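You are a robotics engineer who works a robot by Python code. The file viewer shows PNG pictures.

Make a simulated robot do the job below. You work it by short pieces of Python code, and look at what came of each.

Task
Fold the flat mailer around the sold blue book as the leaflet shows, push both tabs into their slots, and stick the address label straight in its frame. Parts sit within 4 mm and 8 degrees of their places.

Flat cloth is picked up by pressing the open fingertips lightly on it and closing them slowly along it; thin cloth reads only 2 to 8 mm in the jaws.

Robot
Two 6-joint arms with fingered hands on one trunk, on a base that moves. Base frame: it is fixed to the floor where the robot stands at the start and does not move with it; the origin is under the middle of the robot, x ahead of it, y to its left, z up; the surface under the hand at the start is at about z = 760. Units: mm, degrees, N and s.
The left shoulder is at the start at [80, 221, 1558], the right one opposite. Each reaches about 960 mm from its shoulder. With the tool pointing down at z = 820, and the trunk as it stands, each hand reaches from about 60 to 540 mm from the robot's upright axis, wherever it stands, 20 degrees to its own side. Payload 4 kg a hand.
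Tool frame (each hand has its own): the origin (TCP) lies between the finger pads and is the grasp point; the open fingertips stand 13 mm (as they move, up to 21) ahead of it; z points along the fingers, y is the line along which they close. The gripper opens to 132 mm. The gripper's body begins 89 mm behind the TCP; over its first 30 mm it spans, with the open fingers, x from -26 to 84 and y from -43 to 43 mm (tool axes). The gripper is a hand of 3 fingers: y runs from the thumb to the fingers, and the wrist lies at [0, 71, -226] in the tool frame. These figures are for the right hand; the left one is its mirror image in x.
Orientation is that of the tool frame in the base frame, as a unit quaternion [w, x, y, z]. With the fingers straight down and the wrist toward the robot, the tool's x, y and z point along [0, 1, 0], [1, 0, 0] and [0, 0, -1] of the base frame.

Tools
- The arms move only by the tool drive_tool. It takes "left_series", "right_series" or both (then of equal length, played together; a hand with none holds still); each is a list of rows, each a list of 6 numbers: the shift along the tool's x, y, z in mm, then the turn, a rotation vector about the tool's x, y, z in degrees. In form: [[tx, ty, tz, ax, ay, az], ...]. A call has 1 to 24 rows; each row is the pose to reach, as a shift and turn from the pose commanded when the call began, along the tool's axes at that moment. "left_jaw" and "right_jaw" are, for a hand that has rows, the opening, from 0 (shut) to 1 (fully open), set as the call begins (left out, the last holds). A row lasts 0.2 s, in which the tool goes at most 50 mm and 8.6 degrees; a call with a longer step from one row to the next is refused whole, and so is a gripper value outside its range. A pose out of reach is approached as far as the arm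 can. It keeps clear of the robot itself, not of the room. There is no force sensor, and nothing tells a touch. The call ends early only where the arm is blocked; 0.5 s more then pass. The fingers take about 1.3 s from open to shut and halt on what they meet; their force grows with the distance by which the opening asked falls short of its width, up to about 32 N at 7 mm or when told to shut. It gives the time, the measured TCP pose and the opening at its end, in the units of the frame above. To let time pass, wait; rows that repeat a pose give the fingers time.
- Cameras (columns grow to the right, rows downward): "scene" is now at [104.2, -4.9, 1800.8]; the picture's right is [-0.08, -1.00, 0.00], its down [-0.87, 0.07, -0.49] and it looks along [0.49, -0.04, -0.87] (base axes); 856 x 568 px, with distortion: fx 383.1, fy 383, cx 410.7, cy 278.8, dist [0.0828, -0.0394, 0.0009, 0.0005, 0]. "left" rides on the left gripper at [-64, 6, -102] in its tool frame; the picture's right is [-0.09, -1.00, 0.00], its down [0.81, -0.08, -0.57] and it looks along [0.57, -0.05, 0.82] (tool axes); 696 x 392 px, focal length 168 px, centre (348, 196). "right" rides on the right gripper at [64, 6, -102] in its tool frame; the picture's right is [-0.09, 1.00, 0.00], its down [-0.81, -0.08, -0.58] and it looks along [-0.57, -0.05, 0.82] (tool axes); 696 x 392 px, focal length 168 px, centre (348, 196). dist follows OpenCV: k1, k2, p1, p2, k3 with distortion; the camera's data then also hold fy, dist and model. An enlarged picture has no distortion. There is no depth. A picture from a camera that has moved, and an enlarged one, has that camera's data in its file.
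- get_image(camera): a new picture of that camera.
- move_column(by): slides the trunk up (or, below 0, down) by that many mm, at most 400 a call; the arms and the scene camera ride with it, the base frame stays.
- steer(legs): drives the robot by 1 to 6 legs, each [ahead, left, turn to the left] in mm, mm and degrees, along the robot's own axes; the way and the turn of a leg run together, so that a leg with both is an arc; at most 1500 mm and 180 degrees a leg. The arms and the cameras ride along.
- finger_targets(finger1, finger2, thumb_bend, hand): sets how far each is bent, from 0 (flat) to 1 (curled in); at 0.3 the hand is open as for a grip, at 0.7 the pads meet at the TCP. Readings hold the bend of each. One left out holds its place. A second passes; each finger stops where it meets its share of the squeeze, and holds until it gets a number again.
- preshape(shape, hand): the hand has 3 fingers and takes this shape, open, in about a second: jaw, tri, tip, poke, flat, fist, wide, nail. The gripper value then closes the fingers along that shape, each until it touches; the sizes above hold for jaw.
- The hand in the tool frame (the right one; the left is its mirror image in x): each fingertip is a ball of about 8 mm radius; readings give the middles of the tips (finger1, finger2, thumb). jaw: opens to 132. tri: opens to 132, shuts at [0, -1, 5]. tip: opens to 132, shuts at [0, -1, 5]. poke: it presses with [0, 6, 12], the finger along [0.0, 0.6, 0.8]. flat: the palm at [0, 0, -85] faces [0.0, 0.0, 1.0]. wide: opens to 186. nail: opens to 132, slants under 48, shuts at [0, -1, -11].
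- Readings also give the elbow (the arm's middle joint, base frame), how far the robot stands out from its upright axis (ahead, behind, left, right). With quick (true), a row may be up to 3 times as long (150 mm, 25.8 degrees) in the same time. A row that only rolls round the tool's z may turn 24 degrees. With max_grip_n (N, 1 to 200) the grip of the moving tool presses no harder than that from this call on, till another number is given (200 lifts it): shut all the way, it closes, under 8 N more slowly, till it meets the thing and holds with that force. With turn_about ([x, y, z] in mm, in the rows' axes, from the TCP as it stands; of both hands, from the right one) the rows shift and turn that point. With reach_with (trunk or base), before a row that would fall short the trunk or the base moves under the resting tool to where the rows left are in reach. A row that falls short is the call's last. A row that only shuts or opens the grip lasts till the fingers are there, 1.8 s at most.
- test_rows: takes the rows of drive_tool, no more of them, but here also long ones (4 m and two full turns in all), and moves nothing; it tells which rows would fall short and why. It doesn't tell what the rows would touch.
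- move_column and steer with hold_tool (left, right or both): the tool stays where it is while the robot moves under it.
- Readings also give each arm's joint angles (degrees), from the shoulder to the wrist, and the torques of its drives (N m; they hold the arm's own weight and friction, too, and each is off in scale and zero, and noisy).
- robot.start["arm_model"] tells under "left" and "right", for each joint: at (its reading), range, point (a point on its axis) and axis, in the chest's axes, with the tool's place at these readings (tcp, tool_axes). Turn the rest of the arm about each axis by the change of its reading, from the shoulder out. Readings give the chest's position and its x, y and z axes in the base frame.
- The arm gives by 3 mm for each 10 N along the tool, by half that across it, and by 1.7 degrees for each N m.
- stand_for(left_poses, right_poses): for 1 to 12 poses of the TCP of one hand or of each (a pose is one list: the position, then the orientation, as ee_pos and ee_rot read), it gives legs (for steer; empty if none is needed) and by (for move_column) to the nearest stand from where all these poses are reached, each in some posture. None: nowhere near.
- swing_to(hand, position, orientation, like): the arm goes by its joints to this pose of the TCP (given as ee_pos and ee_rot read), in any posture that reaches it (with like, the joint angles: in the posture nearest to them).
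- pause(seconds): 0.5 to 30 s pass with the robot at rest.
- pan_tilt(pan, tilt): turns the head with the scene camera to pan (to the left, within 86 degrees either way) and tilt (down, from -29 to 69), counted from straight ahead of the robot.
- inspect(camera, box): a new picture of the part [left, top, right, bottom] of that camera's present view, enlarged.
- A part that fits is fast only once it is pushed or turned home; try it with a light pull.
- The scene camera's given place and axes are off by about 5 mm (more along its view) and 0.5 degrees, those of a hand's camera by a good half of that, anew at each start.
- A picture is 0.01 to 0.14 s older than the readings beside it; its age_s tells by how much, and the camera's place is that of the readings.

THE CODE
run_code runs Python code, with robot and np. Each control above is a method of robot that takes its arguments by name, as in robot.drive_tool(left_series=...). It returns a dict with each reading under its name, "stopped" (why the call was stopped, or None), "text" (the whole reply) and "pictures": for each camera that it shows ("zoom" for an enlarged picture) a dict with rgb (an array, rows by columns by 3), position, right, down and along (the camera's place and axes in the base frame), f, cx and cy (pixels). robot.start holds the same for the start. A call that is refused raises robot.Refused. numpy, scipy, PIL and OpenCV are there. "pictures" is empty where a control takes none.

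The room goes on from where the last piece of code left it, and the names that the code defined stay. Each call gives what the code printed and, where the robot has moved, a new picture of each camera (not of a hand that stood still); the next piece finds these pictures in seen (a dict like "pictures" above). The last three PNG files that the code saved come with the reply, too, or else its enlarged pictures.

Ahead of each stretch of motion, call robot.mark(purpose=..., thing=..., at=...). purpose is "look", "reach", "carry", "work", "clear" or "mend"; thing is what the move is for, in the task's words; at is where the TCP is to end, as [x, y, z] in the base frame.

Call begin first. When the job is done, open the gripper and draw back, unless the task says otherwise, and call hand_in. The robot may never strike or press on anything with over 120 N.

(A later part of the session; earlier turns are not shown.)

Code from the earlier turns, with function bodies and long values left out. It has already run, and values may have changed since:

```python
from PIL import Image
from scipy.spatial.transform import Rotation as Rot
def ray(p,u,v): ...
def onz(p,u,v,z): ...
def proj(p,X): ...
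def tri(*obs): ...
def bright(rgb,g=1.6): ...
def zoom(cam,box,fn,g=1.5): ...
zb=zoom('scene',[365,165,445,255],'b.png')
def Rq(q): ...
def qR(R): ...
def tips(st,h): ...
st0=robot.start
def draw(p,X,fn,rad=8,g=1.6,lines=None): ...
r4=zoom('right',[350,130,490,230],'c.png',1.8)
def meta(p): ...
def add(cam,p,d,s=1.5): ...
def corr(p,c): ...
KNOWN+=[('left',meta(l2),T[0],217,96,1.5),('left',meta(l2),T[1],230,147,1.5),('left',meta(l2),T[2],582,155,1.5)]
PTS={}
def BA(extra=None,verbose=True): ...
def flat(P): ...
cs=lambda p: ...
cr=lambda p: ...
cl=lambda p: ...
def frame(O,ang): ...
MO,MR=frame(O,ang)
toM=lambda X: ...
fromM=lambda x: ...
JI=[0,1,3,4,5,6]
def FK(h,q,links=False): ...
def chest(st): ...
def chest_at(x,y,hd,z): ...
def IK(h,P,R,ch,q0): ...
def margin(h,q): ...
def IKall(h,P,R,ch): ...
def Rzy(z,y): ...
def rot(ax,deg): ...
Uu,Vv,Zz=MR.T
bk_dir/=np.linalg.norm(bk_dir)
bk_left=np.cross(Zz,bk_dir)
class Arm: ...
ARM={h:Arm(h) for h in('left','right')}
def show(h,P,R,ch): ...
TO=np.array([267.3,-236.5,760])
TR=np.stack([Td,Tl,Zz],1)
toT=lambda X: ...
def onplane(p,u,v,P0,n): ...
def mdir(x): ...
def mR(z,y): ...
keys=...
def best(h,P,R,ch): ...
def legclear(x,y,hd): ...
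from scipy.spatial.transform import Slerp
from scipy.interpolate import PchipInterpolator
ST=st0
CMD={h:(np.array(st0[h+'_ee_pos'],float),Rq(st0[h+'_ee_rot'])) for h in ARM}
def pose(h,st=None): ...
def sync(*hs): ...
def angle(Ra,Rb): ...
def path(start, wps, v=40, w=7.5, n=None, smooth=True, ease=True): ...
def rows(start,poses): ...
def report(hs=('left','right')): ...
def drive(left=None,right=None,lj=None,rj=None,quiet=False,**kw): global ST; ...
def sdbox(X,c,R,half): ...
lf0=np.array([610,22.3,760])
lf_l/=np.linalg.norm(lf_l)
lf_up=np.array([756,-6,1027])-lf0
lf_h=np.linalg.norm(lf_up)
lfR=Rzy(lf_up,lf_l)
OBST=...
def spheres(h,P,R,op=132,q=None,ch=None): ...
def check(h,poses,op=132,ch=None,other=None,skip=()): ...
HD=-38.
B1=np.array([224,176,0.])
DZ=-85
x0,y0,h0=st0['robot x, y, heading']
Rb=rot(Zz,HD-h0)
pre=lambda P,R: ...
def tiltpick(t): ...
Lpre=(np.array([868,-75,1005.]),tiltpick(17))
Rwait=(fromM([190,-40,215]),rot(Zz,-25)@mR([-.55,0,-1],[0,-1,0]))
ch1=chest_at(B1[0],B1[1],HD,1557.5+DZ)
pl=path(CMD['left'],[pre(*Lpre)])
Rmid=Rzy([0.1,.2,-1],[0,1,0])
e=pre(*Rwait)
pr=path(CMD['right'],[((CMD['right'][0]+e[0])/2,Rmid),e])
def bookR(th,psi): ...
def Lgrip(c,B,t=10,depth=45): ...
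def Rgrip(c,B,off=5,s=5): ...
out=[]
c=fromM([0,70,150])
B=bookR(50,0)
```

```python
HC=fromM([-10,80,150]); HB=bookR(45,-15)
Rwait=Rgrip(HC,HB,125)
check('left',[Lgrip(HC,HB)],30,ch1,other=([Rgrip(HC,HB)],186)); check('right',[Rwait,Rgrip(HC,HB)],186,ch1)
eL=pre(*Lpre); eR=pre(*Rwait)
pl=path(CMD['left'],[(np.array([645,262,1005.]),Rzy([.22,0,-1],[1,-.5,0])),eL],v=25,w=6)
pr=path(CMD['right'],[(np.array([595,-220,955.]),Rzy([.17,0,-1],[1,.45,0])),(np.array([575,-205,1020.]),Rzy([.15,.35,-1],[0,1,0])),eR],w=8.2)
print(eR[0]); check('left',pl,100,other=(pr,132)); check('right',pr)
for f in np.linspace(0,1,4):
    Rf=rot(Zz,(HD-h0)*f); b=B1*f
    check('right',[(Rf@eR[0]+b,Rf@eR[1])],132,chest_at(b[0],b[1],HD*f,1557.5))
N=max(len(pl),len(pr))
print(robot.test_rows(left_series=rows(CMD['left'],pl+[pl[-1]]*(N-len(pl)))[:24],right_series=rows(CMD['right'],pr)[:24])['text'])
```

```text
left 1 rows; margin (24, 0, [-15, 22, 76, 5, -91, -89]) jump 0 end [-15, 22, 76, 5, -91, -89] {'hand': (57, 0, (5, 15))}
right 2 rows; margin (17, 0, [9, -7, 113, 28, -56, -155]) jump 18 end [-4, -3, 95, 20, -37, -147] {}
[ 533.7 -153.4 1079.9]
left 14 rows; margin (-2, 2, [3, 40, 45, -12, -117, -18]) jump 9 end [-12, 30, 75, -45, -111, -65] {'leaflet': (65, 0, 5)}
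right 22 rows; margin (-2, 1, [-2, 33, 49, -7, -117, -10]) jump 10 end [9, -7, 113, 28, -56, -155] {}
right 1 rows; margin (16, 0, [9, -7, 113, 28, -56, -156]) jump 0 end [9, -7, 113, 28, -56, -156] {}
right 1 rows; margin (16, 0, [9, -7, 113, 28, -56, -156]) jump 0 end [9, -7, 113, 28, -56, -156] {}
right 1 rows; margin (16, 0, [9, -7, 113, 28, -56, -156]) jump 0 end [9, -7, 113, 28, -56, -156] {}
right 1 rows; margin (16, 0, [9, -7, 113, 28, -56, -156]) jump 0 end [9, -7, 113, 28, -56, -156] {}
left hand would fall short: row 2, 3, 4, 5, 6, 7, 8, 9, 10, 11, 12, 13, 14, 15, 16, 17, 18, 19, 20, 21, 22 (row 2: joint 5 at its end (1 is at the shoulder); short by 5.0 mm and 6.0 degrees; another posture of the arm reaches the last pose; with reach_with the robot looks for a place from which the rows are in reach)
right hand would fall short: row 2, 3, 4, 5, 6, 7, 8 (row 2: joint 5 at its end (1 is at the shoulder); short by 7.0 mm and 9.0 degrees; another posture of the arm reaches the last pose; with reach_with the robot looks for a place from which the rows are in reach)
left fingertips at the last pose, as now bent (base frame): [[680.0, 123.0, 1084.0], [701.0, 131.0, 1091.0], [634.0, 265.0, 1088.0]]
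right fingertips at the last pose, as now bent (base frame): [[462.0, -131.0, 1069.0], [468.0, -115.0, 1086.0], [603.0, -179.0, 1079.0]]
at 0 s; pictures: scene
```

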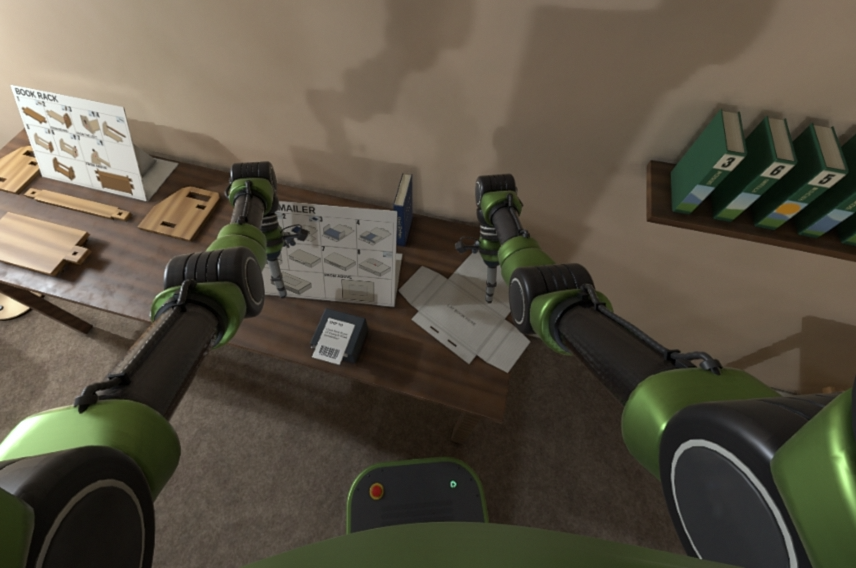

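```python
def jpath(h,start,goal,ch=None,N=None,bump=None):
    ch=ch or chest(ST); A=ARM[h]
    qa=[q for q in A.ik(*start,ch) if q[5]<0][0]; qb=[q for q in A.ik(*goal,ch) if q[5]<0][0]
    def at(s):
        q=qa+(qb-qa)*s
        if bump is not None: q=q+np.array(bump)*np.sin(np.pi*s)
        p,R=FK(h,q); return ch[0]+ch[1]@p,ch[1]@R
    a,b=at(0),at(1); wps=[]
    for s in np.linspace(0,1,9)[1:]:
        P,R=at(s); P=P+(start[0]-a[0])*(1-s)+(goal[0]-b[0])*s
        dR=Rot.from_rotvec(Rot.from_matrix(start[1]@a[1].T).as_rotvec()*(1-s)+Rot.from_matrix(goal[1]@b[1].T).as_rotvec()*s).as_matrix()
        wps.append((P,dR@R))
    return path(start,wps,v=42,w=8,n=N)
Lpre=(np.array([872,-80,1008.]),tiltpick(25)); eL=pre(*Lpre)
pr=jpath('right',CMD['right'],eR,bump=[0,0,0,0,0,8,0])
pl=jpath('left',CMD['left'],eL,N=len(pr)-6,bump=[0,0,0,0,0,5,0])
check('left',pl,100,other=(pr,132)); check('right',pr); check('left',[Lpre],80,ch1)
print(np.array([p[0] for p in pl])[::3],np.array([p[0] for p in pr])[::3])
N=max(len(pl),len(pr))
print(N,robot.test_rows(left_series=rows(CMD['left'],pl+[pl[-1]]*(N-len(pl)))[:24],right_series=rows(CMD['right'],pr)[:24])['text'])
```

```text
left 18 rows; margin (3, 0, [5, 50, 23, -5, -112, -7]) jump 4 end [-14, 27, 79, -48, -107, -60] {'leaflet': (23, 8, 0)}
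right 24 rows; margin (2, 0, [0, 39, 37, 0, -113, -3]) jump 8 end [9, -7, 113, 28, -56, -155] {}
left 1 rows; margin (8, 0, [-13, 27, 79, -48, -107, -60]) jump 0 end [-13, 27, 79, -48, -107, -60] {'leaflet': (50, 0, 19), 'wall': (61, 0, 0)}
[[ 641.3  281.5  985.4]
 [ 669.   269.2  988.5]
 [ 690.9  253.9  999.1]
 [ 703.6  236.4 1016.3]
 [ 703.6  218.1 1040.6]
 [ 686.3  201.3 1073.3]] [[ 606.5 -214.4  939. ]
 [ 637.1 -184.   932.7]
 [ 655.1 -158.2  945.5]
 [ 657.4 -139.5  969.7]
 [ 641.9 -128.8  996.8]
 [ 613.9 -126.1 1022. ]
 [ 580.2 -131.3 1044.2]
 [ 547.7 -144.4 1067.1]]
24 every row is in reach
left fingertips at the last pose, as now bent (base frame): [[687.0, 122.0, 1085.0], [707.0, 130.0, 1096.0], [641.0, 264.0, 1091.0]]
right fingertips at the last pose, as now bent (base frame): [[462.0, -131.0, 1069.0], [468.0, -115.0, 1086.0], [603.0, -179.0, 1079.0]]
at 0 s; pictures: scene
```

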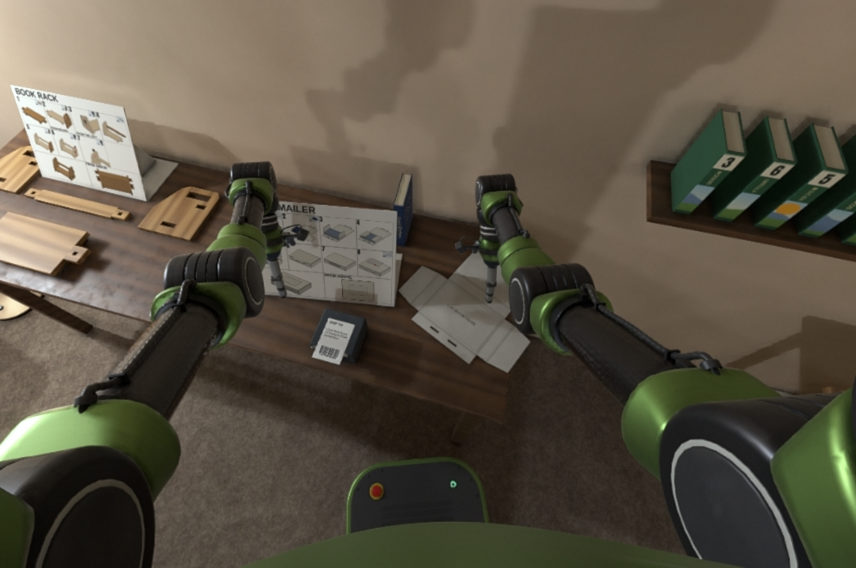

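```python
n=len(pl); pl2=[(P+np.array([-25,0,0])*np.sin(np.pi*(i+1)/n),R) for i,(P,R) in enumerate(pl)]
t=robot.test_rows(left_series=rows(CMD['left'],pl2))['text']; print(t[:80]); check('left',pl2,80)
if t.startswith('every'):
    robot.mark(purpose='reach',thing='blue book',at=[892,-29,912])
    drive(pl2,pr,lj=0.6)
    if not ST['stopped']:
        x0,y0,h0=ST['robot x, y, heading']; th=np.radians(HD-h0)
        d=rot(Zz,-(h0+np.degrees(th)/2))@(B1-[x0,y0,0])*(th/2)/np.sin(th/2)
        print(d)
        ST=robot.steer(legs=[[float(d[0]),float(d[1]),float(np.degrees(th))]]); sync(); print(ST['text'])
```

```text
every row is in reach
left fingertips at the last pose, as now bent (base frame)
left 18 rows; margin (0, 1, [4, 45, 34, -8, -115, -11]) jump 5 end [-14, 27, 79, -48, -107, -60] {'leaflet': (51, 8, 0)}
left M [-335.6 -183.1  335. ] err(M) [1.1 1.7 2. ] ang 0.3 w 80.1 q [-14, 26, 80, -48, -108, -60]
right M [  8.  -38.5 321.6] err(M) [ 0.9 -0.7  1.7] ang 0.2 w 132.1 q [9, -7, 114, 28, -56, -156]
t 6.2 stopped None chest [3.4, -0.3, 1557.9]
[154.7 244.7   0. ]
time_s: 9.0
left_ee_pos: [870.6, -82.0, 1094.8]
left_ee_rot: [0.031, 0.967, -0.133, 0.215]
left_grip_width: 80.1
left_shape: jaw
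left_bend: [0.46, 0.46, 0.45]
left_fingertips: [[-11.9, 47.0, 6.1], [12.0, 47.4, 6.0], [0.1, -49.0, 4.1]]
left_joint angles: [-13.7, 26.4, 0.0, 80.3, -48.2, -107.8, -59.9]
left_joint torques: [0.15, 11.92, 0.09, 9.34, -0.63, -0.02, 0.11]
left_elbow: [546.1, 143.9, 1236.1]
right_ee_pos: [550.8, -272.7, 1081.3]
right_ee_rot: [0.367, -0.244, 0.892, 0.1]
right_grip_width: 132.1
right_shape: jaw
right_bend: [0.3, 0.3, 0.3]
right_fingertips: [[11.9, 74.0, 5.1], [-12.2, 74.1, 5.5], [-0.8, -74.4, 3.8]]
right_joint angles: [9.4, -7.0, 0.0, 113.7, 28.2, -56.1, -155.6]
right_joint torques: [0.12, 7.71, -0.06, 9.85, 0.39, 0.56, 0.08]
right_elbow: [147.1, -41.1, 1181.9]
trunk travel left (down, up): [-811.0, 29.0]
robot x, y, heading: [221.4, 174.2, -37.9]
stands out: [712.0, 290.0, 308.0, 334.0]
chest position: [226.9, 172.0, 1558.6]
chest axes: [[0.7901, -0.6129, -0.0032], [0.613, 0.7901, -0.0003], [0.0027, -0.0017, 1.0]]
head pan, tilt: [-4.5, 60.5]
at 9 s; pictures: scene, right, left
```

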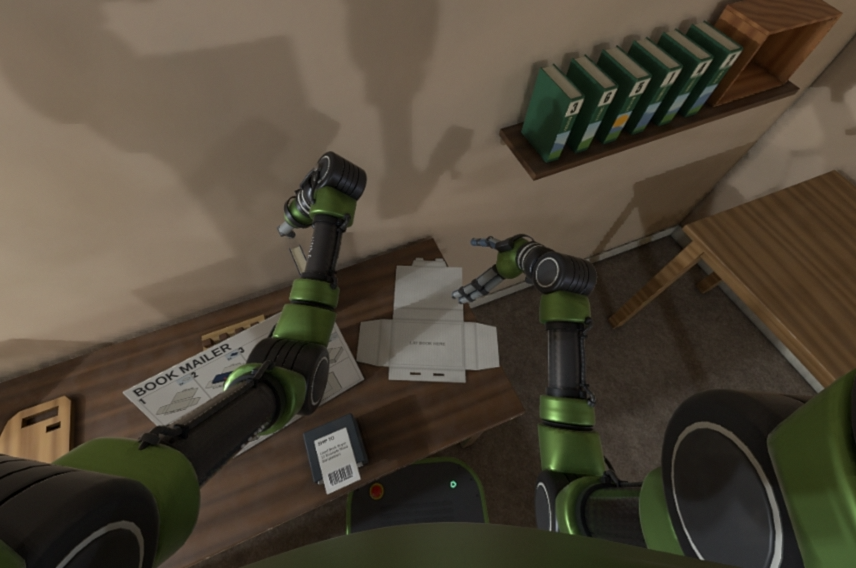

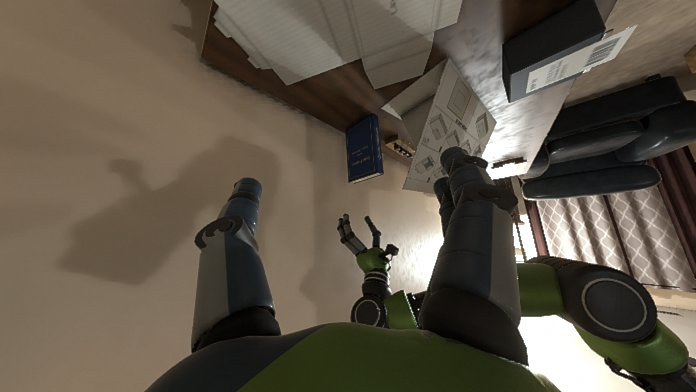

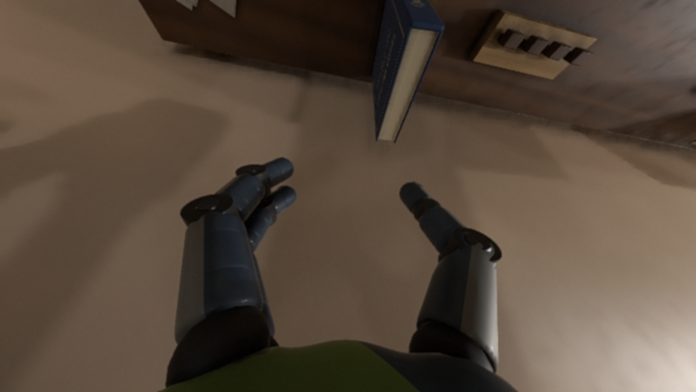

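```python
st1=ST
l4=zoom('left',[330,0,490,150],'a.png',2.5)
r6=zoom('right',[310,100,430,200],'b.png',2.5)
s5=zoom('scene',[350,250,510,390],'c.png',1.8)
```

```text
at 9 s; pictures: a.png, b.png, c.png
```

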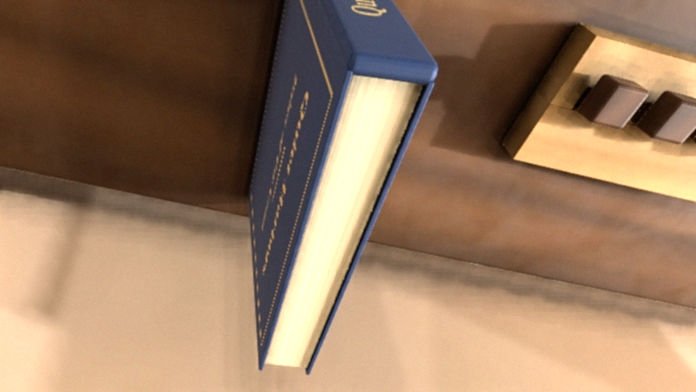

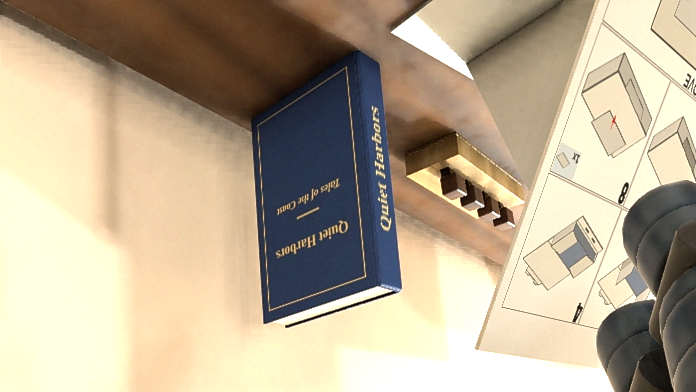

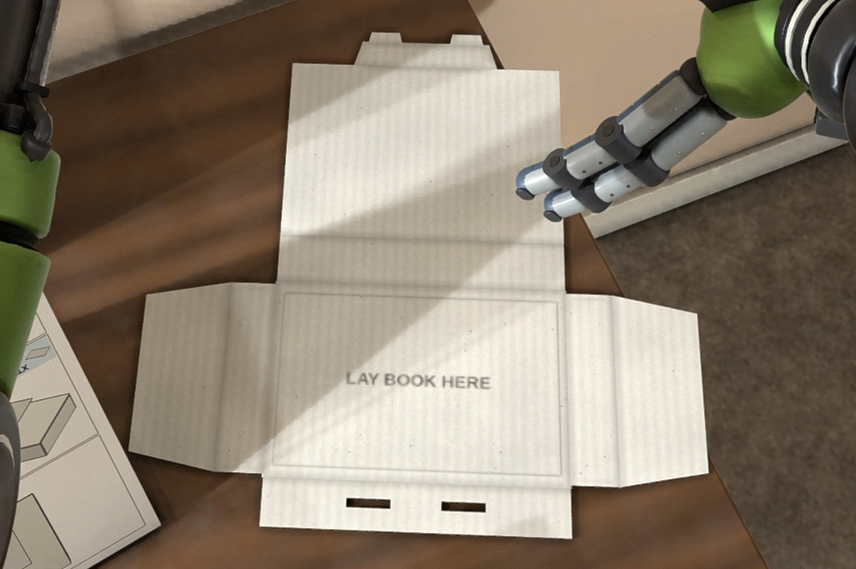

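```python
add('scene',s5,dict(BL=(276,284),BR=(566,293),FL=(263,474),FR=(571,486),FwL=(260,526),FwR=(572,539),Lf_b=(147,294),Lf_f=(129,452),Rf_b=(697,313),Rf_f=(708,472),fr_BL=(285,293),fr_BR=(557,302),fr_FR=(561,476),fr_FL=(273,464),lidL=(293,63),lidR=(559,71),sl1a=(347,498),sl1b=(390,499),sl1c=(390,508),sl2a=(442,502),sl2c=(485,512),sl2d=(441,511)),1.0)
add('right',r4,dict(lidL=(578,87),lidR=(227,351)))
add('left',l4,dict(bkFR=(260,371),bkFL=(309,374),bkbFR=(250,199)),2)
add('right',r6,dict(bkFR=(264,324),bkFL=(286,327),bkbFR=(251,118),lfTR=(476,349)),1.5)
add('scene',zb,dict(bkFR=(473,56),bkFL=(413,48),bkbFR=(478,325)),2)
add('scene',zb,dict(lfTR=(377,290)))
r7=zoom('right',[200,0,340,90],'a.png',2.2)
r8=zoom('right',[335,0,475,125],'b.png',2.5)
r9=zoom('right',[320,200,420,300],'c.png',2.0); draw(cr(r9),tips(ST,'left'),'c.png',g=2)
for n in BA(flat): print(n,PTS[n],toM(PTS[n]))
```

```text
{'scene': [0.65, -0.82, 0.29, -0.79, -1.08, -3.0], 'left': [0.27, -0.05, -0.04, 0.09, -1.84, -0.06], 'right': [-0.05, -0.03, -0.39, 0.64, 2.33, -0.14]} cost 14.981308105422153
bad [('left', 'bkbFR', array([-0.5, -1.4]))]
BL [ 689.  -149.5  764. ] [-104.7   70.     4. ]
BR [ 542.5 -298.4  764.3] [104.1  70.3   4.3]
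FL [587.4 -49.8 766.3] [-104.4  -72.3    6.3]
FR [ 442.  -198.9  764.1] [103.9 -71.2   4.1]
FwL [562.5 -26.  765.3] [-103.8 -106.8    5.3]
FwR [ 417.1 -173.7  764.1] [ 103.4 -106.5    4.1]
Lf_b [745.4 -74.7 764.3] [-197.6   57.6    4.3]
Lf_f [661.3   7.  766.6] [-196.7  -59.7    6.6]
Lw_b [ 712.6 -125.7  763.1] [-138.2   70.1    3.1]
Rf_b [ 468.4 -354.7  764.6] [196.3  57.1   4.6]
Rf_f [ 386.1 -274.   763.9] [196.7 -58.1   3.9]
Rw_f [ 419.2 -223.   763.3] [137.1 -70.4   3.3]
bkFL [956.4 -32.1 960.6] [-376.1  177.9  200.6]
bkFR [947.7 -59.7 962.1] [-350.3  191.1  202.1]
bkbFR [951.  -59.7 759.4] [-352.7  193.4   -0.6]
fr_BL [ 679.  -149.2  764.3] [-98.   62.7   4.3]
fr_BR [ 542.2 -287.8  764. ] [96.8 62.6  4. ]
fr_FL [589.6 -60.3 761.4] [-98.4 -63.4   1.4]
fr_FR [ 451.7 -199.1  764.2] [ 97.2 -64.    4.2]
lb_BL [447.7 241.5 835. ] [-213.6 -376.3   75. ]
lb_BR [421.2 170.1 835.5] [-144.1 -345.1   75.5]
lb_TL [554.4 201.8 835.7] [-260.3 -272.6   75.7]
lfTR [ 755.8   -6.1 1026.2] [-253.7   16.8  266.2]
lidL [ 823.3 -282.7  761.8] [-104.2  259.1    1.8]
lidR [ 676.1 -428.9  764.1] [103.2 257.    4.1]
sl1a [538.2 -81.7 763.8] [-47.1 -84.9   3.8]
sl1b [ 517.5 -102.7  763.9] [-17.6 -85.    3.9]
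sl1c [513.  -98.3 764.2] [-17.6 -91.2   4.2]
sl2a [ 493.2 -126.9  763.7] [ 16.7 -85.2   3.7]
sl2c [ 468.3 -143.8  764.3] [ 46.2 -91.1   4.3]
sl2d [ 489.  -122.6  764.3] [ 16.6 -91.3   4.3]
spk [ 639.9 -187.3  764.1] [-43.4  61.6   4.1]
tFR [ 263.8 -236.8  758.9] [ 256.1 -171.3   -1.1]
at 9 s; pictures: a.png, b.png, c.png
```

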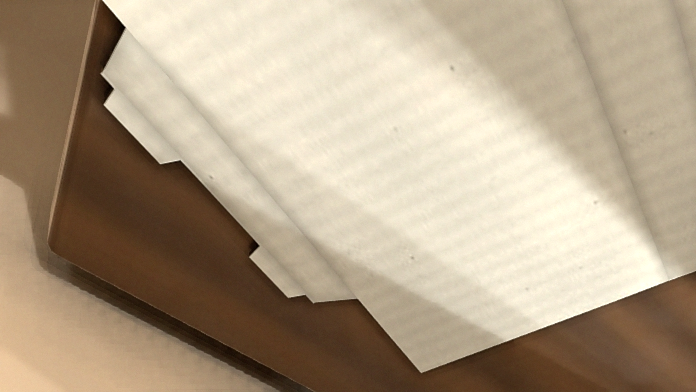

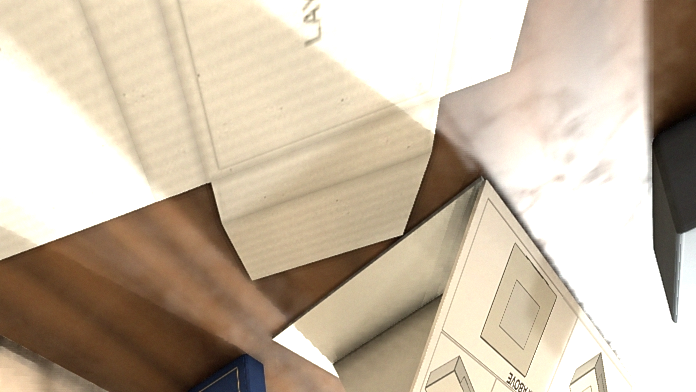

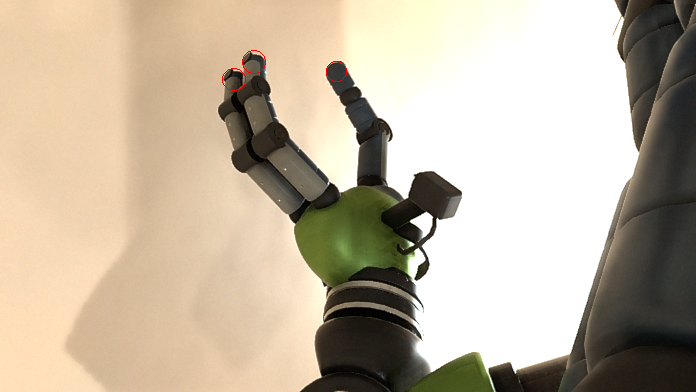

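```python
add('right',r7,dict(lidL=(421,373)))
add('right',r8,dict(BL=(211,183),FL=(441,97),FwL=(511,72),Lf_b=(253,279),Lf_f=(403,235),fr_BL=(218,170),spk=(198,76)))
T=tips(ST,'left'); KNOWN+=[('right',meta(r9),T[2],337,72,1.0)]
_=BA(flat)
for n in ('BL','FL','FR','BR','Lf_b','Lf_f','FwL','FwR','lidL','lidR','bkFR','bkFL','bkbFR'): print(n,PTS[n],toM(PTS[n]))
print('near top',onz(cl(l4),352,62,961),onz(cl(l4),438,68,961),tri((cl(l4),352,62),(cr(r6),381,286),(cs(zb),417,257)),tri((cl(l4),438,68),(cr(r6),402,292),(cs(zb),354,250)))
print('near bottom',tri((cr(r6),359,50),(cs(zb),430,513)))
print('leaflet plate',toM(onz(cr(r8),484,178,762)),toM(onz(cr(r8),273,337,762)))
```

```text
{'scene': [0.62, -0.84, 0.25, -0.58, -1.68, -2.86], 'left': [0.27, -0.03, -0.03, 0.12, -1.85, -0.12], 'right': [0.0, 0.02, -0.43, 0.26, 2.79, -0.73]} cost 16.612347781466948
bad [('left', 'bkbFR', array([-0.5, -1.3]))]
BL [ 688.6 -149.1  764.9] [-104.7   69.4    4.9]
FL [588.2 -50.  764.6] [-104.8  -71.6    4.6]
FR [ 441.9 -198.8  764.9] [103.9 -71.3   4.9]
BR [ 542.4 -298.1  765.1] [104.   70.    5.1]
Lf_b [744.9 -74.4 764.7] [-197.4   57.1    4.7]
Lf_f [661.7   7.  765.9] [-197.   -59.3    5.9]
FwL [562.1 -25.9 766.5] [-103.6 -107.1    6.5]
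FwR [ 417.  -173.6  765. ] [ 103.4 -106.7    5. ]
lidL [ 821.4 -281.2  765.1] [-103.9  256.7    5.1]
lidR [ 676.  -428.5  764.7] [103.  256.8   4.7]
bkFR [948.  -59.5 961.8] [-350.7  191.1  201.8]
bkFL [956.6 -31.9 960.3] [-376.4  177.9  200.3]
bkbFR [951.5 -59.4 758.6] [-353.2  193.5   -1.4]
near top [827.2 -25.2 961. ] [833.4   1.8 961. ] (array([825.9, -24.7, 962.7]), [1.1, 1.7, 0.6]) (array([833. ,   2.4, 962.2]), [0.9, 0.6, 0.6])
near bottom (array([823.1, -25.2, 765.9]), [0.9, 0.9])
leaflet plate [-173.6 -109.3    2. ] [-277.6   49.9    2. ]
at 9 s; pictures: none, as the robot has not moved
```

```python
bk_dir=np.array([122.5,-34.2,0]); bk_dir/=np.linalg.norm(bk_dir); bk_left=np.cross(Zz,bk_dir)
robot.mark(purpose='reach',thing='blue book',at=[891,-28.6,916])
ST=robot.move_column(by=-85); sync(); report()
G=(np.array([891,-28.6,916.]),tiltpick(11))
p=path(CMD['left'],[(np.array([884,-33,995.]),tiltpick(20)),(np.array([890,-28.5,960.]),tiltpick(14)),G],v=25)
check('left',p,80); t=robot.test_rows(left_series=rows(CMD['left'],p))['text']; print(t[:200])
if t.startswith('every'): drive(p)
```

```text
left M [-278.6  151.4  250.9] err(M) [0. 0. 0.] ang 0.0 w 80.1 q [-14, 26, 80, -48, -108, -60]
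right M [ 81.6  57.9 238.1] err(M) [0. 0. 0.] ang 0.0 w 132.1 q [9, -7, 114, 28, -56, -156]
t 10.6 stopped None chest [225.7, 172.5, 1473.1]
left 7 rows; margin (7, 0, [-12, 26, 81, -48, -108, -62]) jump 6 end [-5, 30, 61, -40, -101, -63] {'leaflet': (26, 4, 19), 'wall': (62, 6, 0)}
every row is in reach
left fingertips at the last pose, as now bent (base frame): [[869.0, -70.0, 907.0], [892.0, -77.0, 912.0], [906.0, 19.0, 911.0]]
left M [-334.7  130.9  155.4] err(M) [-2.   2.1 -0.6] ang 0.3 w 80.1 q [-5, 30, 62, -40, -101, -63]
t 12.6 stopped None chest [225.8, 172.8, 1473.2]
at 13 s; pictures: scene, right, left
```

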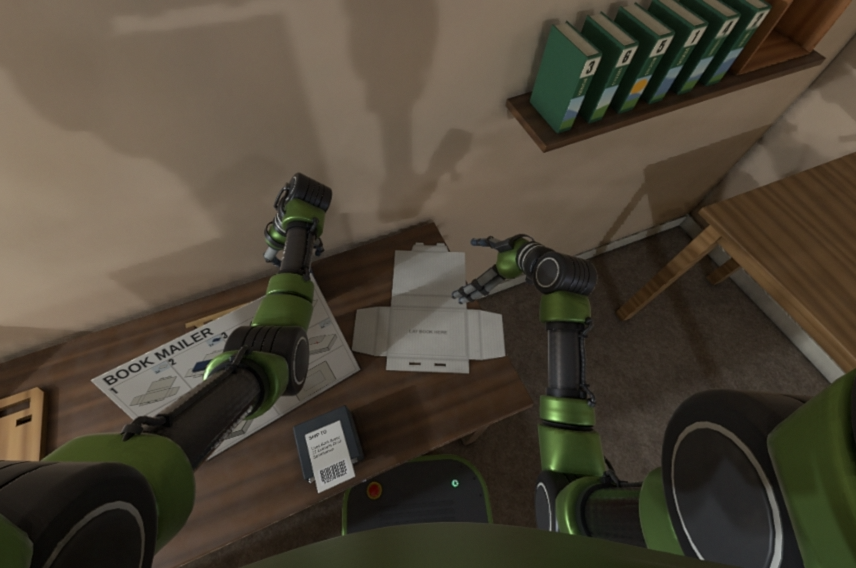

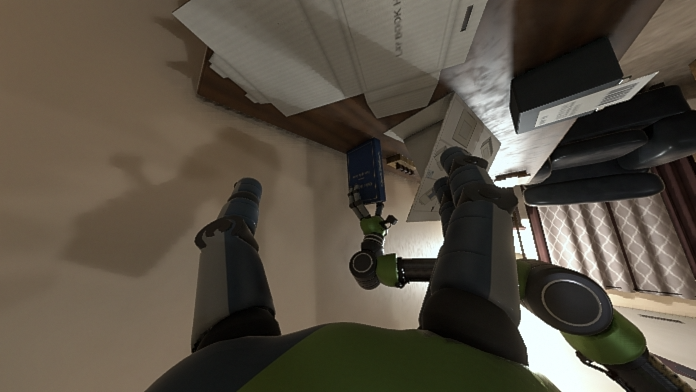

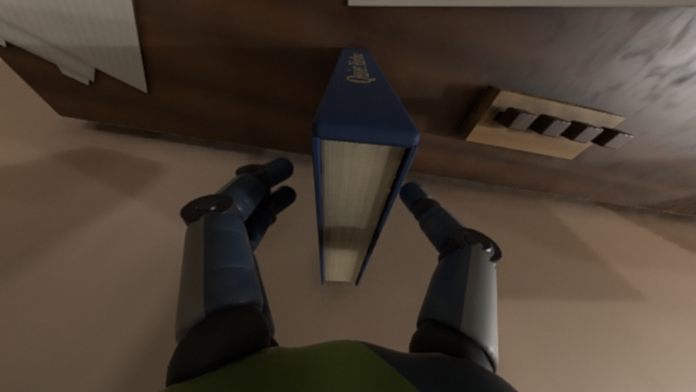

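```python
print(onz(cl(seen['left']),313,127,961.5),onz(cl(seen['left']),420,139,961.5),onz(cl(seen['left']),322,283,961.5),onz(cl(seen['left']),358,286,961.5))
drive([CMD['left']],lj=0.0)
print(ST['left_fingertips'])
# book frame in the left tool frame
B0=np.stack([-Zz,bk_dir,-bk_left],1); c0=np.array([891,-28.6,862.])
P,R=pose('left'); inL=(R.T@(c0-P),R.T@B0)
robot.mark(purpose='carry',thing='blue book',at=[float(a) for a in Lgrip(HC,HB)[0]])
drive(path(CMD['left'],[(CMD['left'][0]+[-3,-4,25],CMD['left'][1])],v=13))
```

```text
[826.9 -24.5 961.5] [834.5   1.6 961.5] [940.9 -56.5 961.5] [950.9 -30.6 961.5]
left M [-332.9  131.4  155. ] err(M) [-0.2  2.5 -1. ] ang 0.4 w 25.3 q [-5, 30, 62, -40, -101, -63]
t 15.9 stopped None chest [226.2, 172.7, 1473.1]
[[-12.2, 20.1, 5.0], [11.6, 20.2, 5.3], [0.2, -20.1, 3.3]]
left M [-330.   131.5  181.5] err(M) [-2.2  2.   0.5] ang 0.2 w 25.3 q [-6, 30, 67, -41, -104, -66]
t 16.9 stopped None chest [226.1, 173.0, 1472.9]
at 17 s; pictures: scene, left
```

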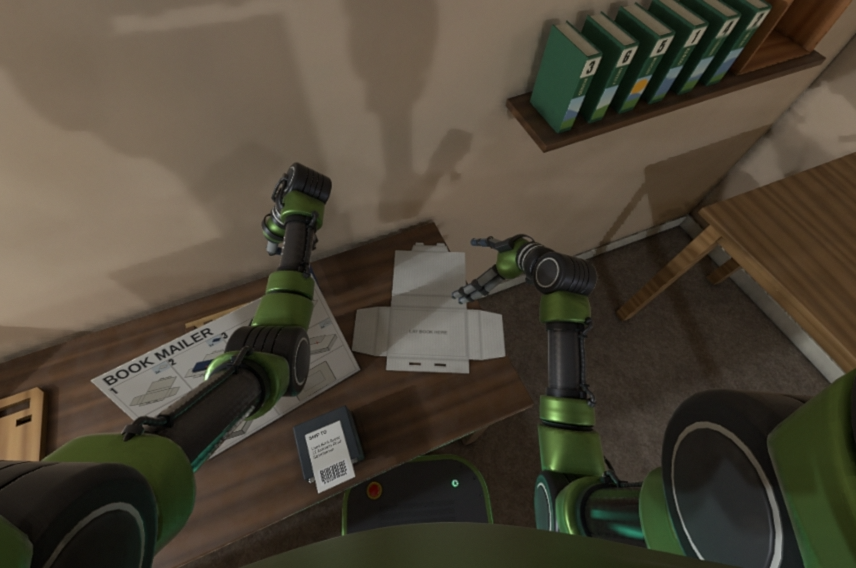

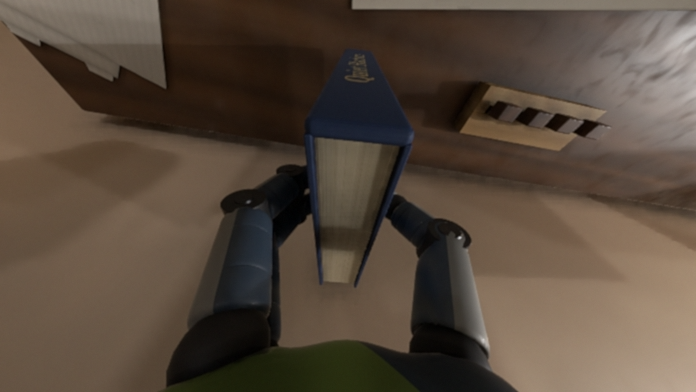

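```python
def tool_from_book(c,B,inH):
    R=B@inH[1].T; return c-R@inH[0],R
def book_from_tool(P,R,inH): return P+R@inH[0],R@inH[1]
BH=np.array([99.5,63.5,14.5])
def bookpts(c,B):
    g=np.array([[a,b,d] for a in np.linspace(-1,1,5) for b in(-1,0,1) for d in(-1,1)])*BH; return c+g@B.T
def checkbook(poses,inH):
    o={}
    for i,(P,R) in enumerate(poses):
        X=bookpts(*book_from_tool(P,R,inH))
        for n,ob in OBST.items():
            d=sdbox(X,*ob).min()
            if d<o.get(n,(90,))[0]: o[n]=(round(d),i)
    print('book',o)
w1=tool_from_book(np.array([825,-110,905.]),bookR(82,20),inL)
w2=tool_from_book(fromM([-100,105,150]),bookR(62,0),inL)
w3=tool_from_book(HC,HB,inL)
p=path(CMD['left'],[w1,w2,w3],v=32,w=6)
check('left',p,28,other=([CMD['right']],132)); checkbook(p,inL)
t=robot.test_rows(left_series=rows(CMD['left'],p))['text']; print(t[:200])
if t.startswith('every'):
    drive(p)
    robot.mark(purpose='reach',thing='blue book',at=[float(a) for a in Rgrip(HC,HB)[0]])
    ST=robot.preshape(shape='wide',hand='right'); print(ST['right_fingertips'],ST['right_bend'],ST['right_grip_width'])
```

```text
left 13 rows; margin (10, 1, [-9, 29, 69, -37, -105, -67]) jump 5 end [-15, 22, 76, 6, -91, -89] {'leaflet': (23, 0, 19), 'wall': (70, 0, 0), 'hand': (102, 12, (6, 5))}
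book {'leaflet': (58, 2), 'table': (32, 0), 'wall': (31, 0)}
every row is in reach
left fingertips at the last pose, as now bent (base frame): [[641.0, -207.0, 957.0], [656.0, -226.0, 960.0], [674.0, -201.0, 931.0]]
left M [-45.4  93.4 186.1] err(M) [-0.5  1.7 -2.1] ang 0.3 w 25.4 q [-15, 22, 77, 5, -91, -89]
t 20.8 stopped None chest [225.7, 171.9, 1472.4]
[[12.6, 99.8, -11.2], [-12.0, 100.5, -11.9], [0.0, -100.4, -13.0]] [0.04, 0.04, 0.26] 182.0
at 22 s; pictures: scene, right, left
```

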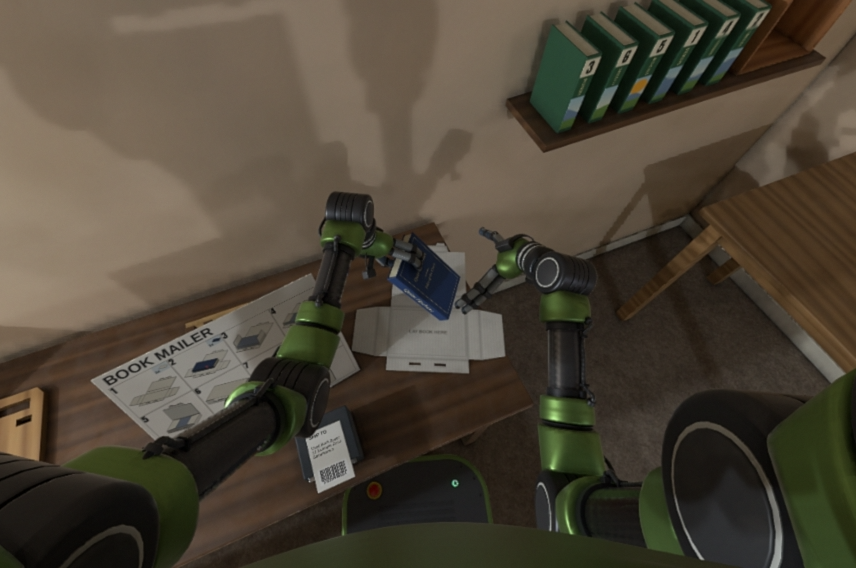

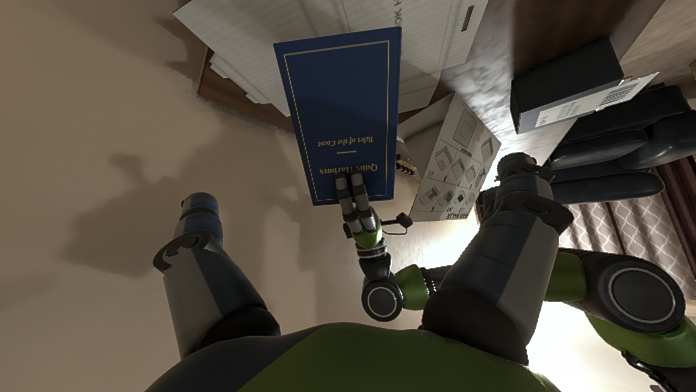

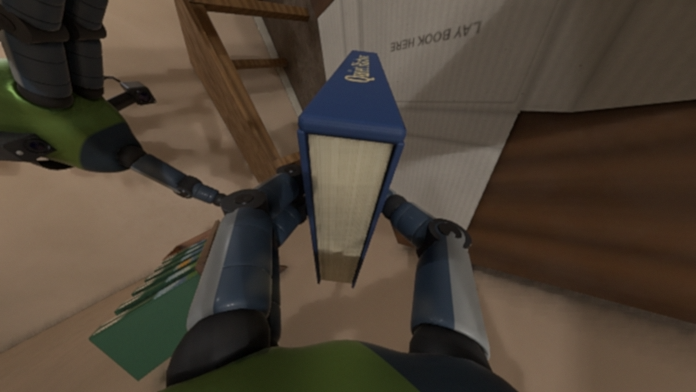

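```python
r10=zoom('right',[250,10,430,220],'a.png',2.5)
s6=zoom('scene',[380,225,480,325],'b.png',2.2)
l5=zoom('left',[400,0,696,200],'c.png',2.2)
```

```text
at 22 s; pictures: a.png, b.png, c.png
```

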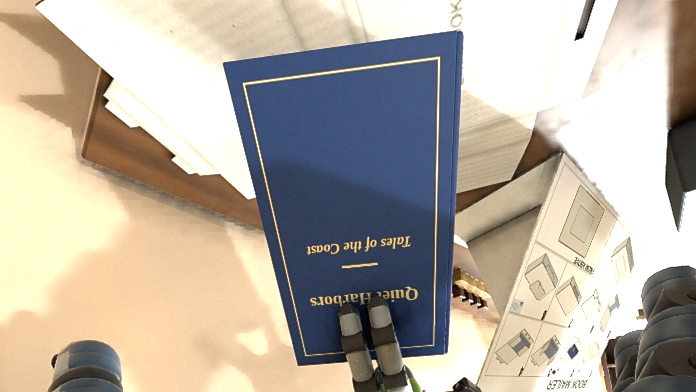

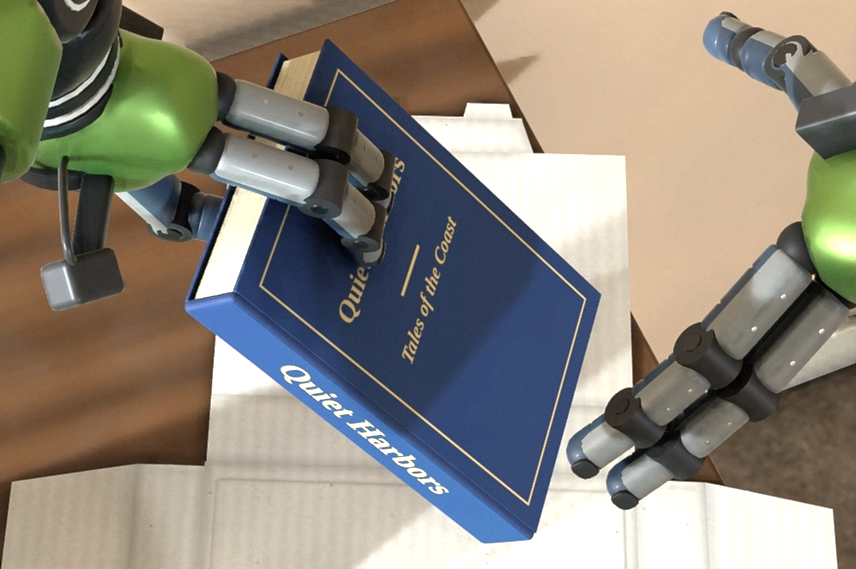

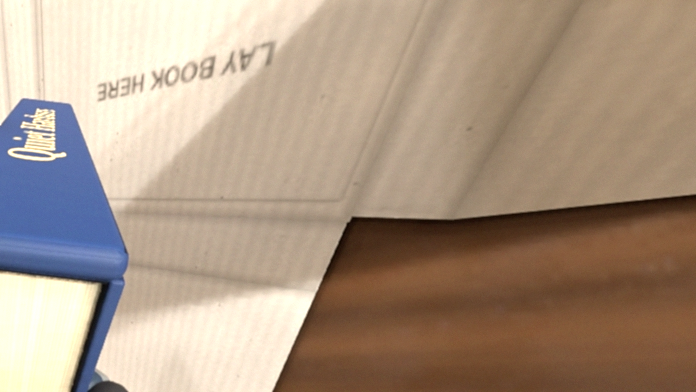

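```python
add('left',l5,dict(BL=(351,217),fr_BL=(345,200),Lw_b=(455,219)))
add('right',r10,dict(g_BF=(243,84),g_BS=(440,57),g_TF=(305,356),b_BF=(223,62),b_TF=(297,366)),1.0)
add('scene',s6,dict(g_BF=(586,297),g_BS=(529,505),g_TF=(338,69),b_BF=(601,293),b_TF=(327,39)),1.5)
add('right',r10,dict(g_TS=(434,345)),1.0); add('scene',s6,dict(g_TS=(261,286)),1.5)
T=tips(ST,'right'); print(proj(cs(s6),T))
_=BA(flat)
g={n:PTS[n] for n in('g_BF','g_BS','g_TF','g_TS','b_BF','b_TF')}
for n in g: print(n,toM(g[n]))
def bookfit(g):
    lo=(g['g_BF']+g['g_BS']-g['g_TF']-g['g_TS'])/2; w=(g['g_BF']+g['g_TF']-g['g_BS']-g['g_TS'])/2
    print('gold',np.linalg.norm(lo),np.linalg.norm(w))
    a=lo/np.linalg.norm(lo); n=np.cross(a,w); n/=np.linalg.norm(n); B=np.stack([a,np.cross(n,a),n],1)
    return np.mean([g[k] for k in('g_BF','g_BS','g_TF','g_TS')],0),B
gc,B=bookfit(g)
for n in g: print(n,(g[n]-gc)@B)
for uv in[(236,297),(535,539)]: print('spine edge',(onplane(cs(s6),*uv,gc,B[:,2])-gc)@B)
for uv in[(463,32),(448,353)]: print('spine edge',(onplane(cr(r10),*uv,gc,B[:,2])-gc)@B)
c2,B2=book_from_tool(*pose('left'),inL); print((c2-gc)@B,np.degrees(Rot.from_matrix(B2.T@B).as_rotvec()))
print(toM(PTS['BL']),toM(PTS['FR']))
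```

```text
[[628.3 485.1]
 [586.9 453.1]
 [726.7  39.3]]
{'scene': [0.53, -0.79, 0.27, -1.32, -3.75, -2.37], 'left': [0.11, 0.04, -0.18, -0.05, -2.59, -0.73], 'right': [0.01, -0.07, -0.48, 1.0, 2.97, -0.5]} cost 22.781565207789054
bad [('left', 'bkbFR', array([-0.6, -1.4])), ('right', 'Lf_b', array([-0.9,  0.8])), ('scene', 'known', array([0.8, 0.9])), ('scene', 'known', array([-1.1,  0.8]))]
g_BF [ 72.6 120.7  90.2]
g_BS [45.9 16.3 88.4]
g_TF [-41.5 148.4 224.5]
g_TS [-67.7  44.1 222.8]
b_BF [ 80.5 127.6  81.9]
b_TF [-46.4 158.7 231.4]
gold 178.29137221900916 107.66296806876184
g_BF [88.9 53.9  0.1]
g_BS [ 89.4 -53.9  -0.1]
g_TF [-89.6  53.8  -0.1]
g_TS [-88.7 -53.8   0.1]
b_BF [99.1 62.4 -1. ]
b_TF [-99.5  62.6  -1.1]
spine edge [-98.2 -65.   -0. ]
spine edge [ 99.2 -66.    0. ]
spine edge [ 97.8 -65.1  -0. ]
spine edge [-97.7 -65.5  -0. ]
[ -1.5  -3.7 -15.1] [0.1 3.6 0.8]
[-104.4   69.9    5.3] [103.9 -71.    5.2]
at 22 s; pictures: none, as the robot has not moved
```

```python
GOLD={'g_BF':(89.15,55.2,14.5),'g_BS':(89.15,-52.4,14.5),'g_TF':(-89.15,55.2,14.5),'g_TS':(-89.15,-52.4,14.5)}
bc=gc+B@[0,-1.4,-14.5]
sync('right')
g1=Rgrip(bc,B,60,6); g2=Rgrip(bc,B,3,6)
p=path(CMD['right'],[g1,g2],v=25)
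check('right',p,186,other=([pose('left')],28))
robot.mark(purpose='reach',thing='blue book',at=[float(a) for a in g2[0]])
drive(right=p)
print((tips(ST,'right')-bc)@B)
```

```text
right 7 rows; margin (15, 3, [3, -6, 100, 32, -41, -157]) jump 4 end [-3, -3, 92, 29, -33, -154] {'hand': (60, 6, (15, 5))}
right M [ -4.   83.2 144.7] err(M) [-1.4  0.8  0.3] ang 0.3 w 184.4 q [-3, -4, 93, 29, -33, -154]
t 23.6 stopped None chest [225.9, 171.9, 1472.4]
[[  16.9  -99.3   14.3]
 [  -7.5 -100.    13.6]
 [   5.   103.8   17.6]]
at 24 s; pictures: scene, right
```

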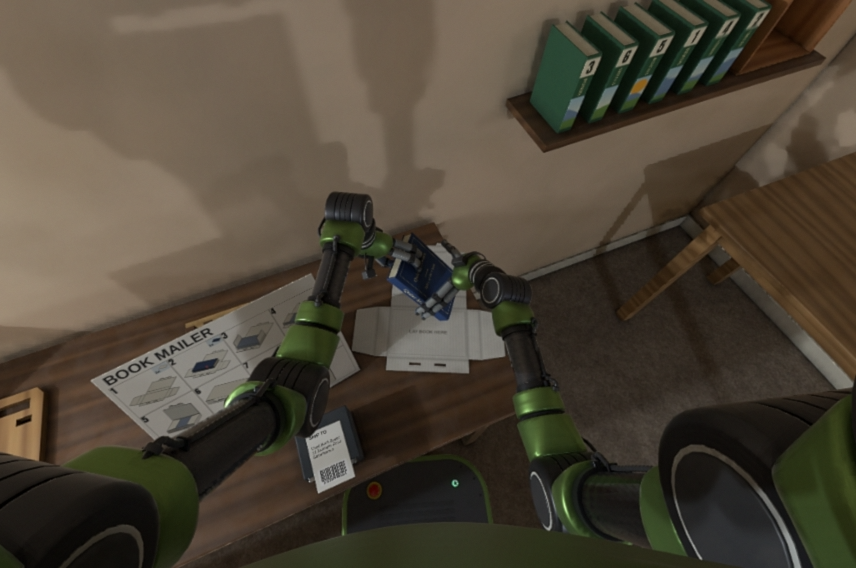

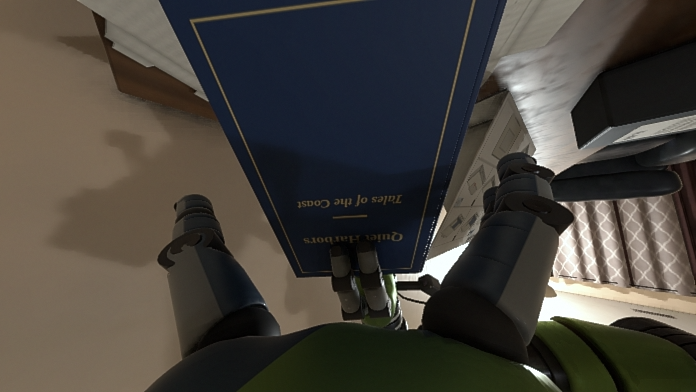

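```python
drive(right=[CMD['right']]*2,rj=0.58)
print(ST['right_fingertips'],(tips(ST,'right')-bc)@B)
_=zoom('scene',[380,225,480,325],'a.png',2.2)
```

```text
right M [ -3.6  83.1 144.7] err(M) [-1.   0.8  0.3] ang 0.3 w 124.4 q [-2, -4, 93, 29, -33, -154]
t 25.2 stopped None chest [226.0, 172.0, 1472.4]
[[11.7, 71.9, 4.9], [-12.0, 71.3, 4.0], [0.4, -71.3, 4.3]] [[ 16.5 -71.4  -2.9]
 [ -7.2 -70.8  -2. ]
 [  5.5  71.8  -1.7]]
at 25 s; pictures: scene, right, a.png
```

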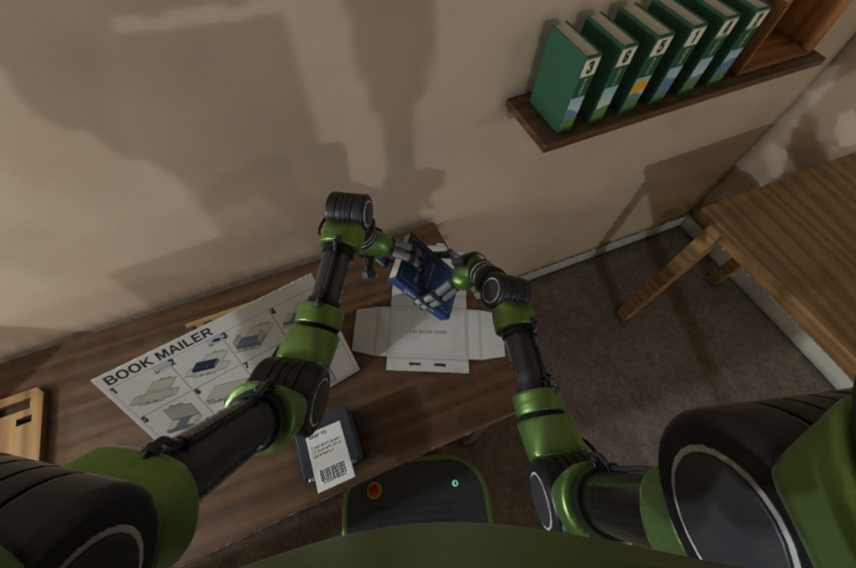

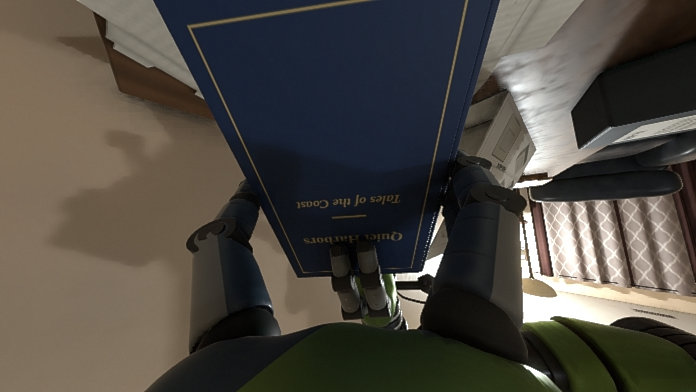

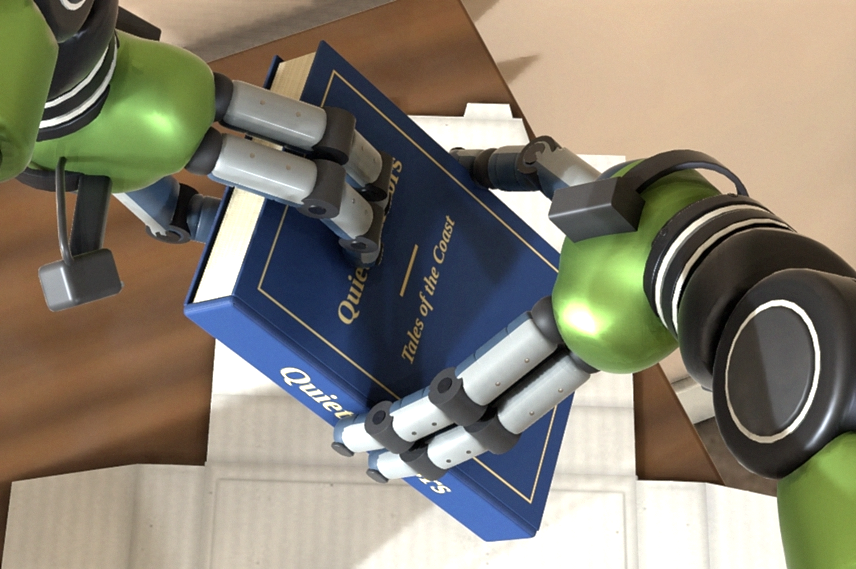

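```python
P,R=pose('right'); print(proj(cs(_),[P+R@[64,6,-102],P+R@[-64,6,-102],P+R@[0,0,-110],P+R@[0,71,-226]]), toM(seen['right']['position']),toM(P))
P,R=pose('left'); print(proj(cs(_),[P+R@[64,6,-102],P+R@[-64,6,-102],P+R@[0,0,-110],P+R@[0,71,-226]]))
pp=robot.get_image(camera='left')['pictures']['left']; Image.fromarray(bright(pp['rgb'],2.2)).save('a.png')
P,R=pose('right'); print(proj(cl(pp),[P+R@[64,6,-102],P+R@[-64,6,-102],P+R@[0,0,-110],P+R@[0,71,-226]]))
```

```text
[[696.1 365.9]
 [512.9 192.3]
 [628.  267.2]
 [852.6 390. ]] [109.7  46.4 162.4] [ -3.6  83.1 144.7]
[[173.5 -15.2]
 [109.3 276.7]
 [116.9 121.8]
 [-29.7 -71.3]]
[[269.8 106.8]
 [189.4 168.7]
 [235.1 133.8]
 [ 20.4   6.7]]
at 25 s; pictures: a.png
```

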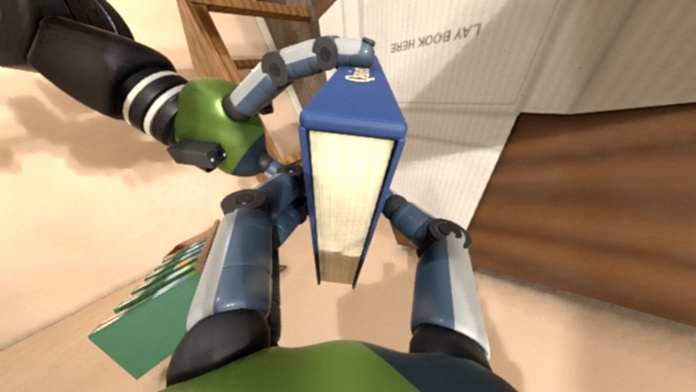

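```python
s7=_
P,R=pose('right')
for a,b in[((597,208),(197,154)),((553,222),(222,157)),((640,190),(172,150))]:
    X,e=tri((cs(s7),*a),(cl(pp),*b)); print((X-P)@R,e)
l6=zoom('left',[110,20,390,200],'a.png',2.2)
l7=zoom('left',[320,25,400,85],'b.png',2.2)
```

```text
[ -37.1   -1.5 -120.6] [0.2, 0.2]
[-37.1  -0.1 -99.4] [1.0, 1.0]
[ -37.8   -2.8 -141.5] [1.8, 1.8]
at 25 s; pictures: a.png, b.png
```

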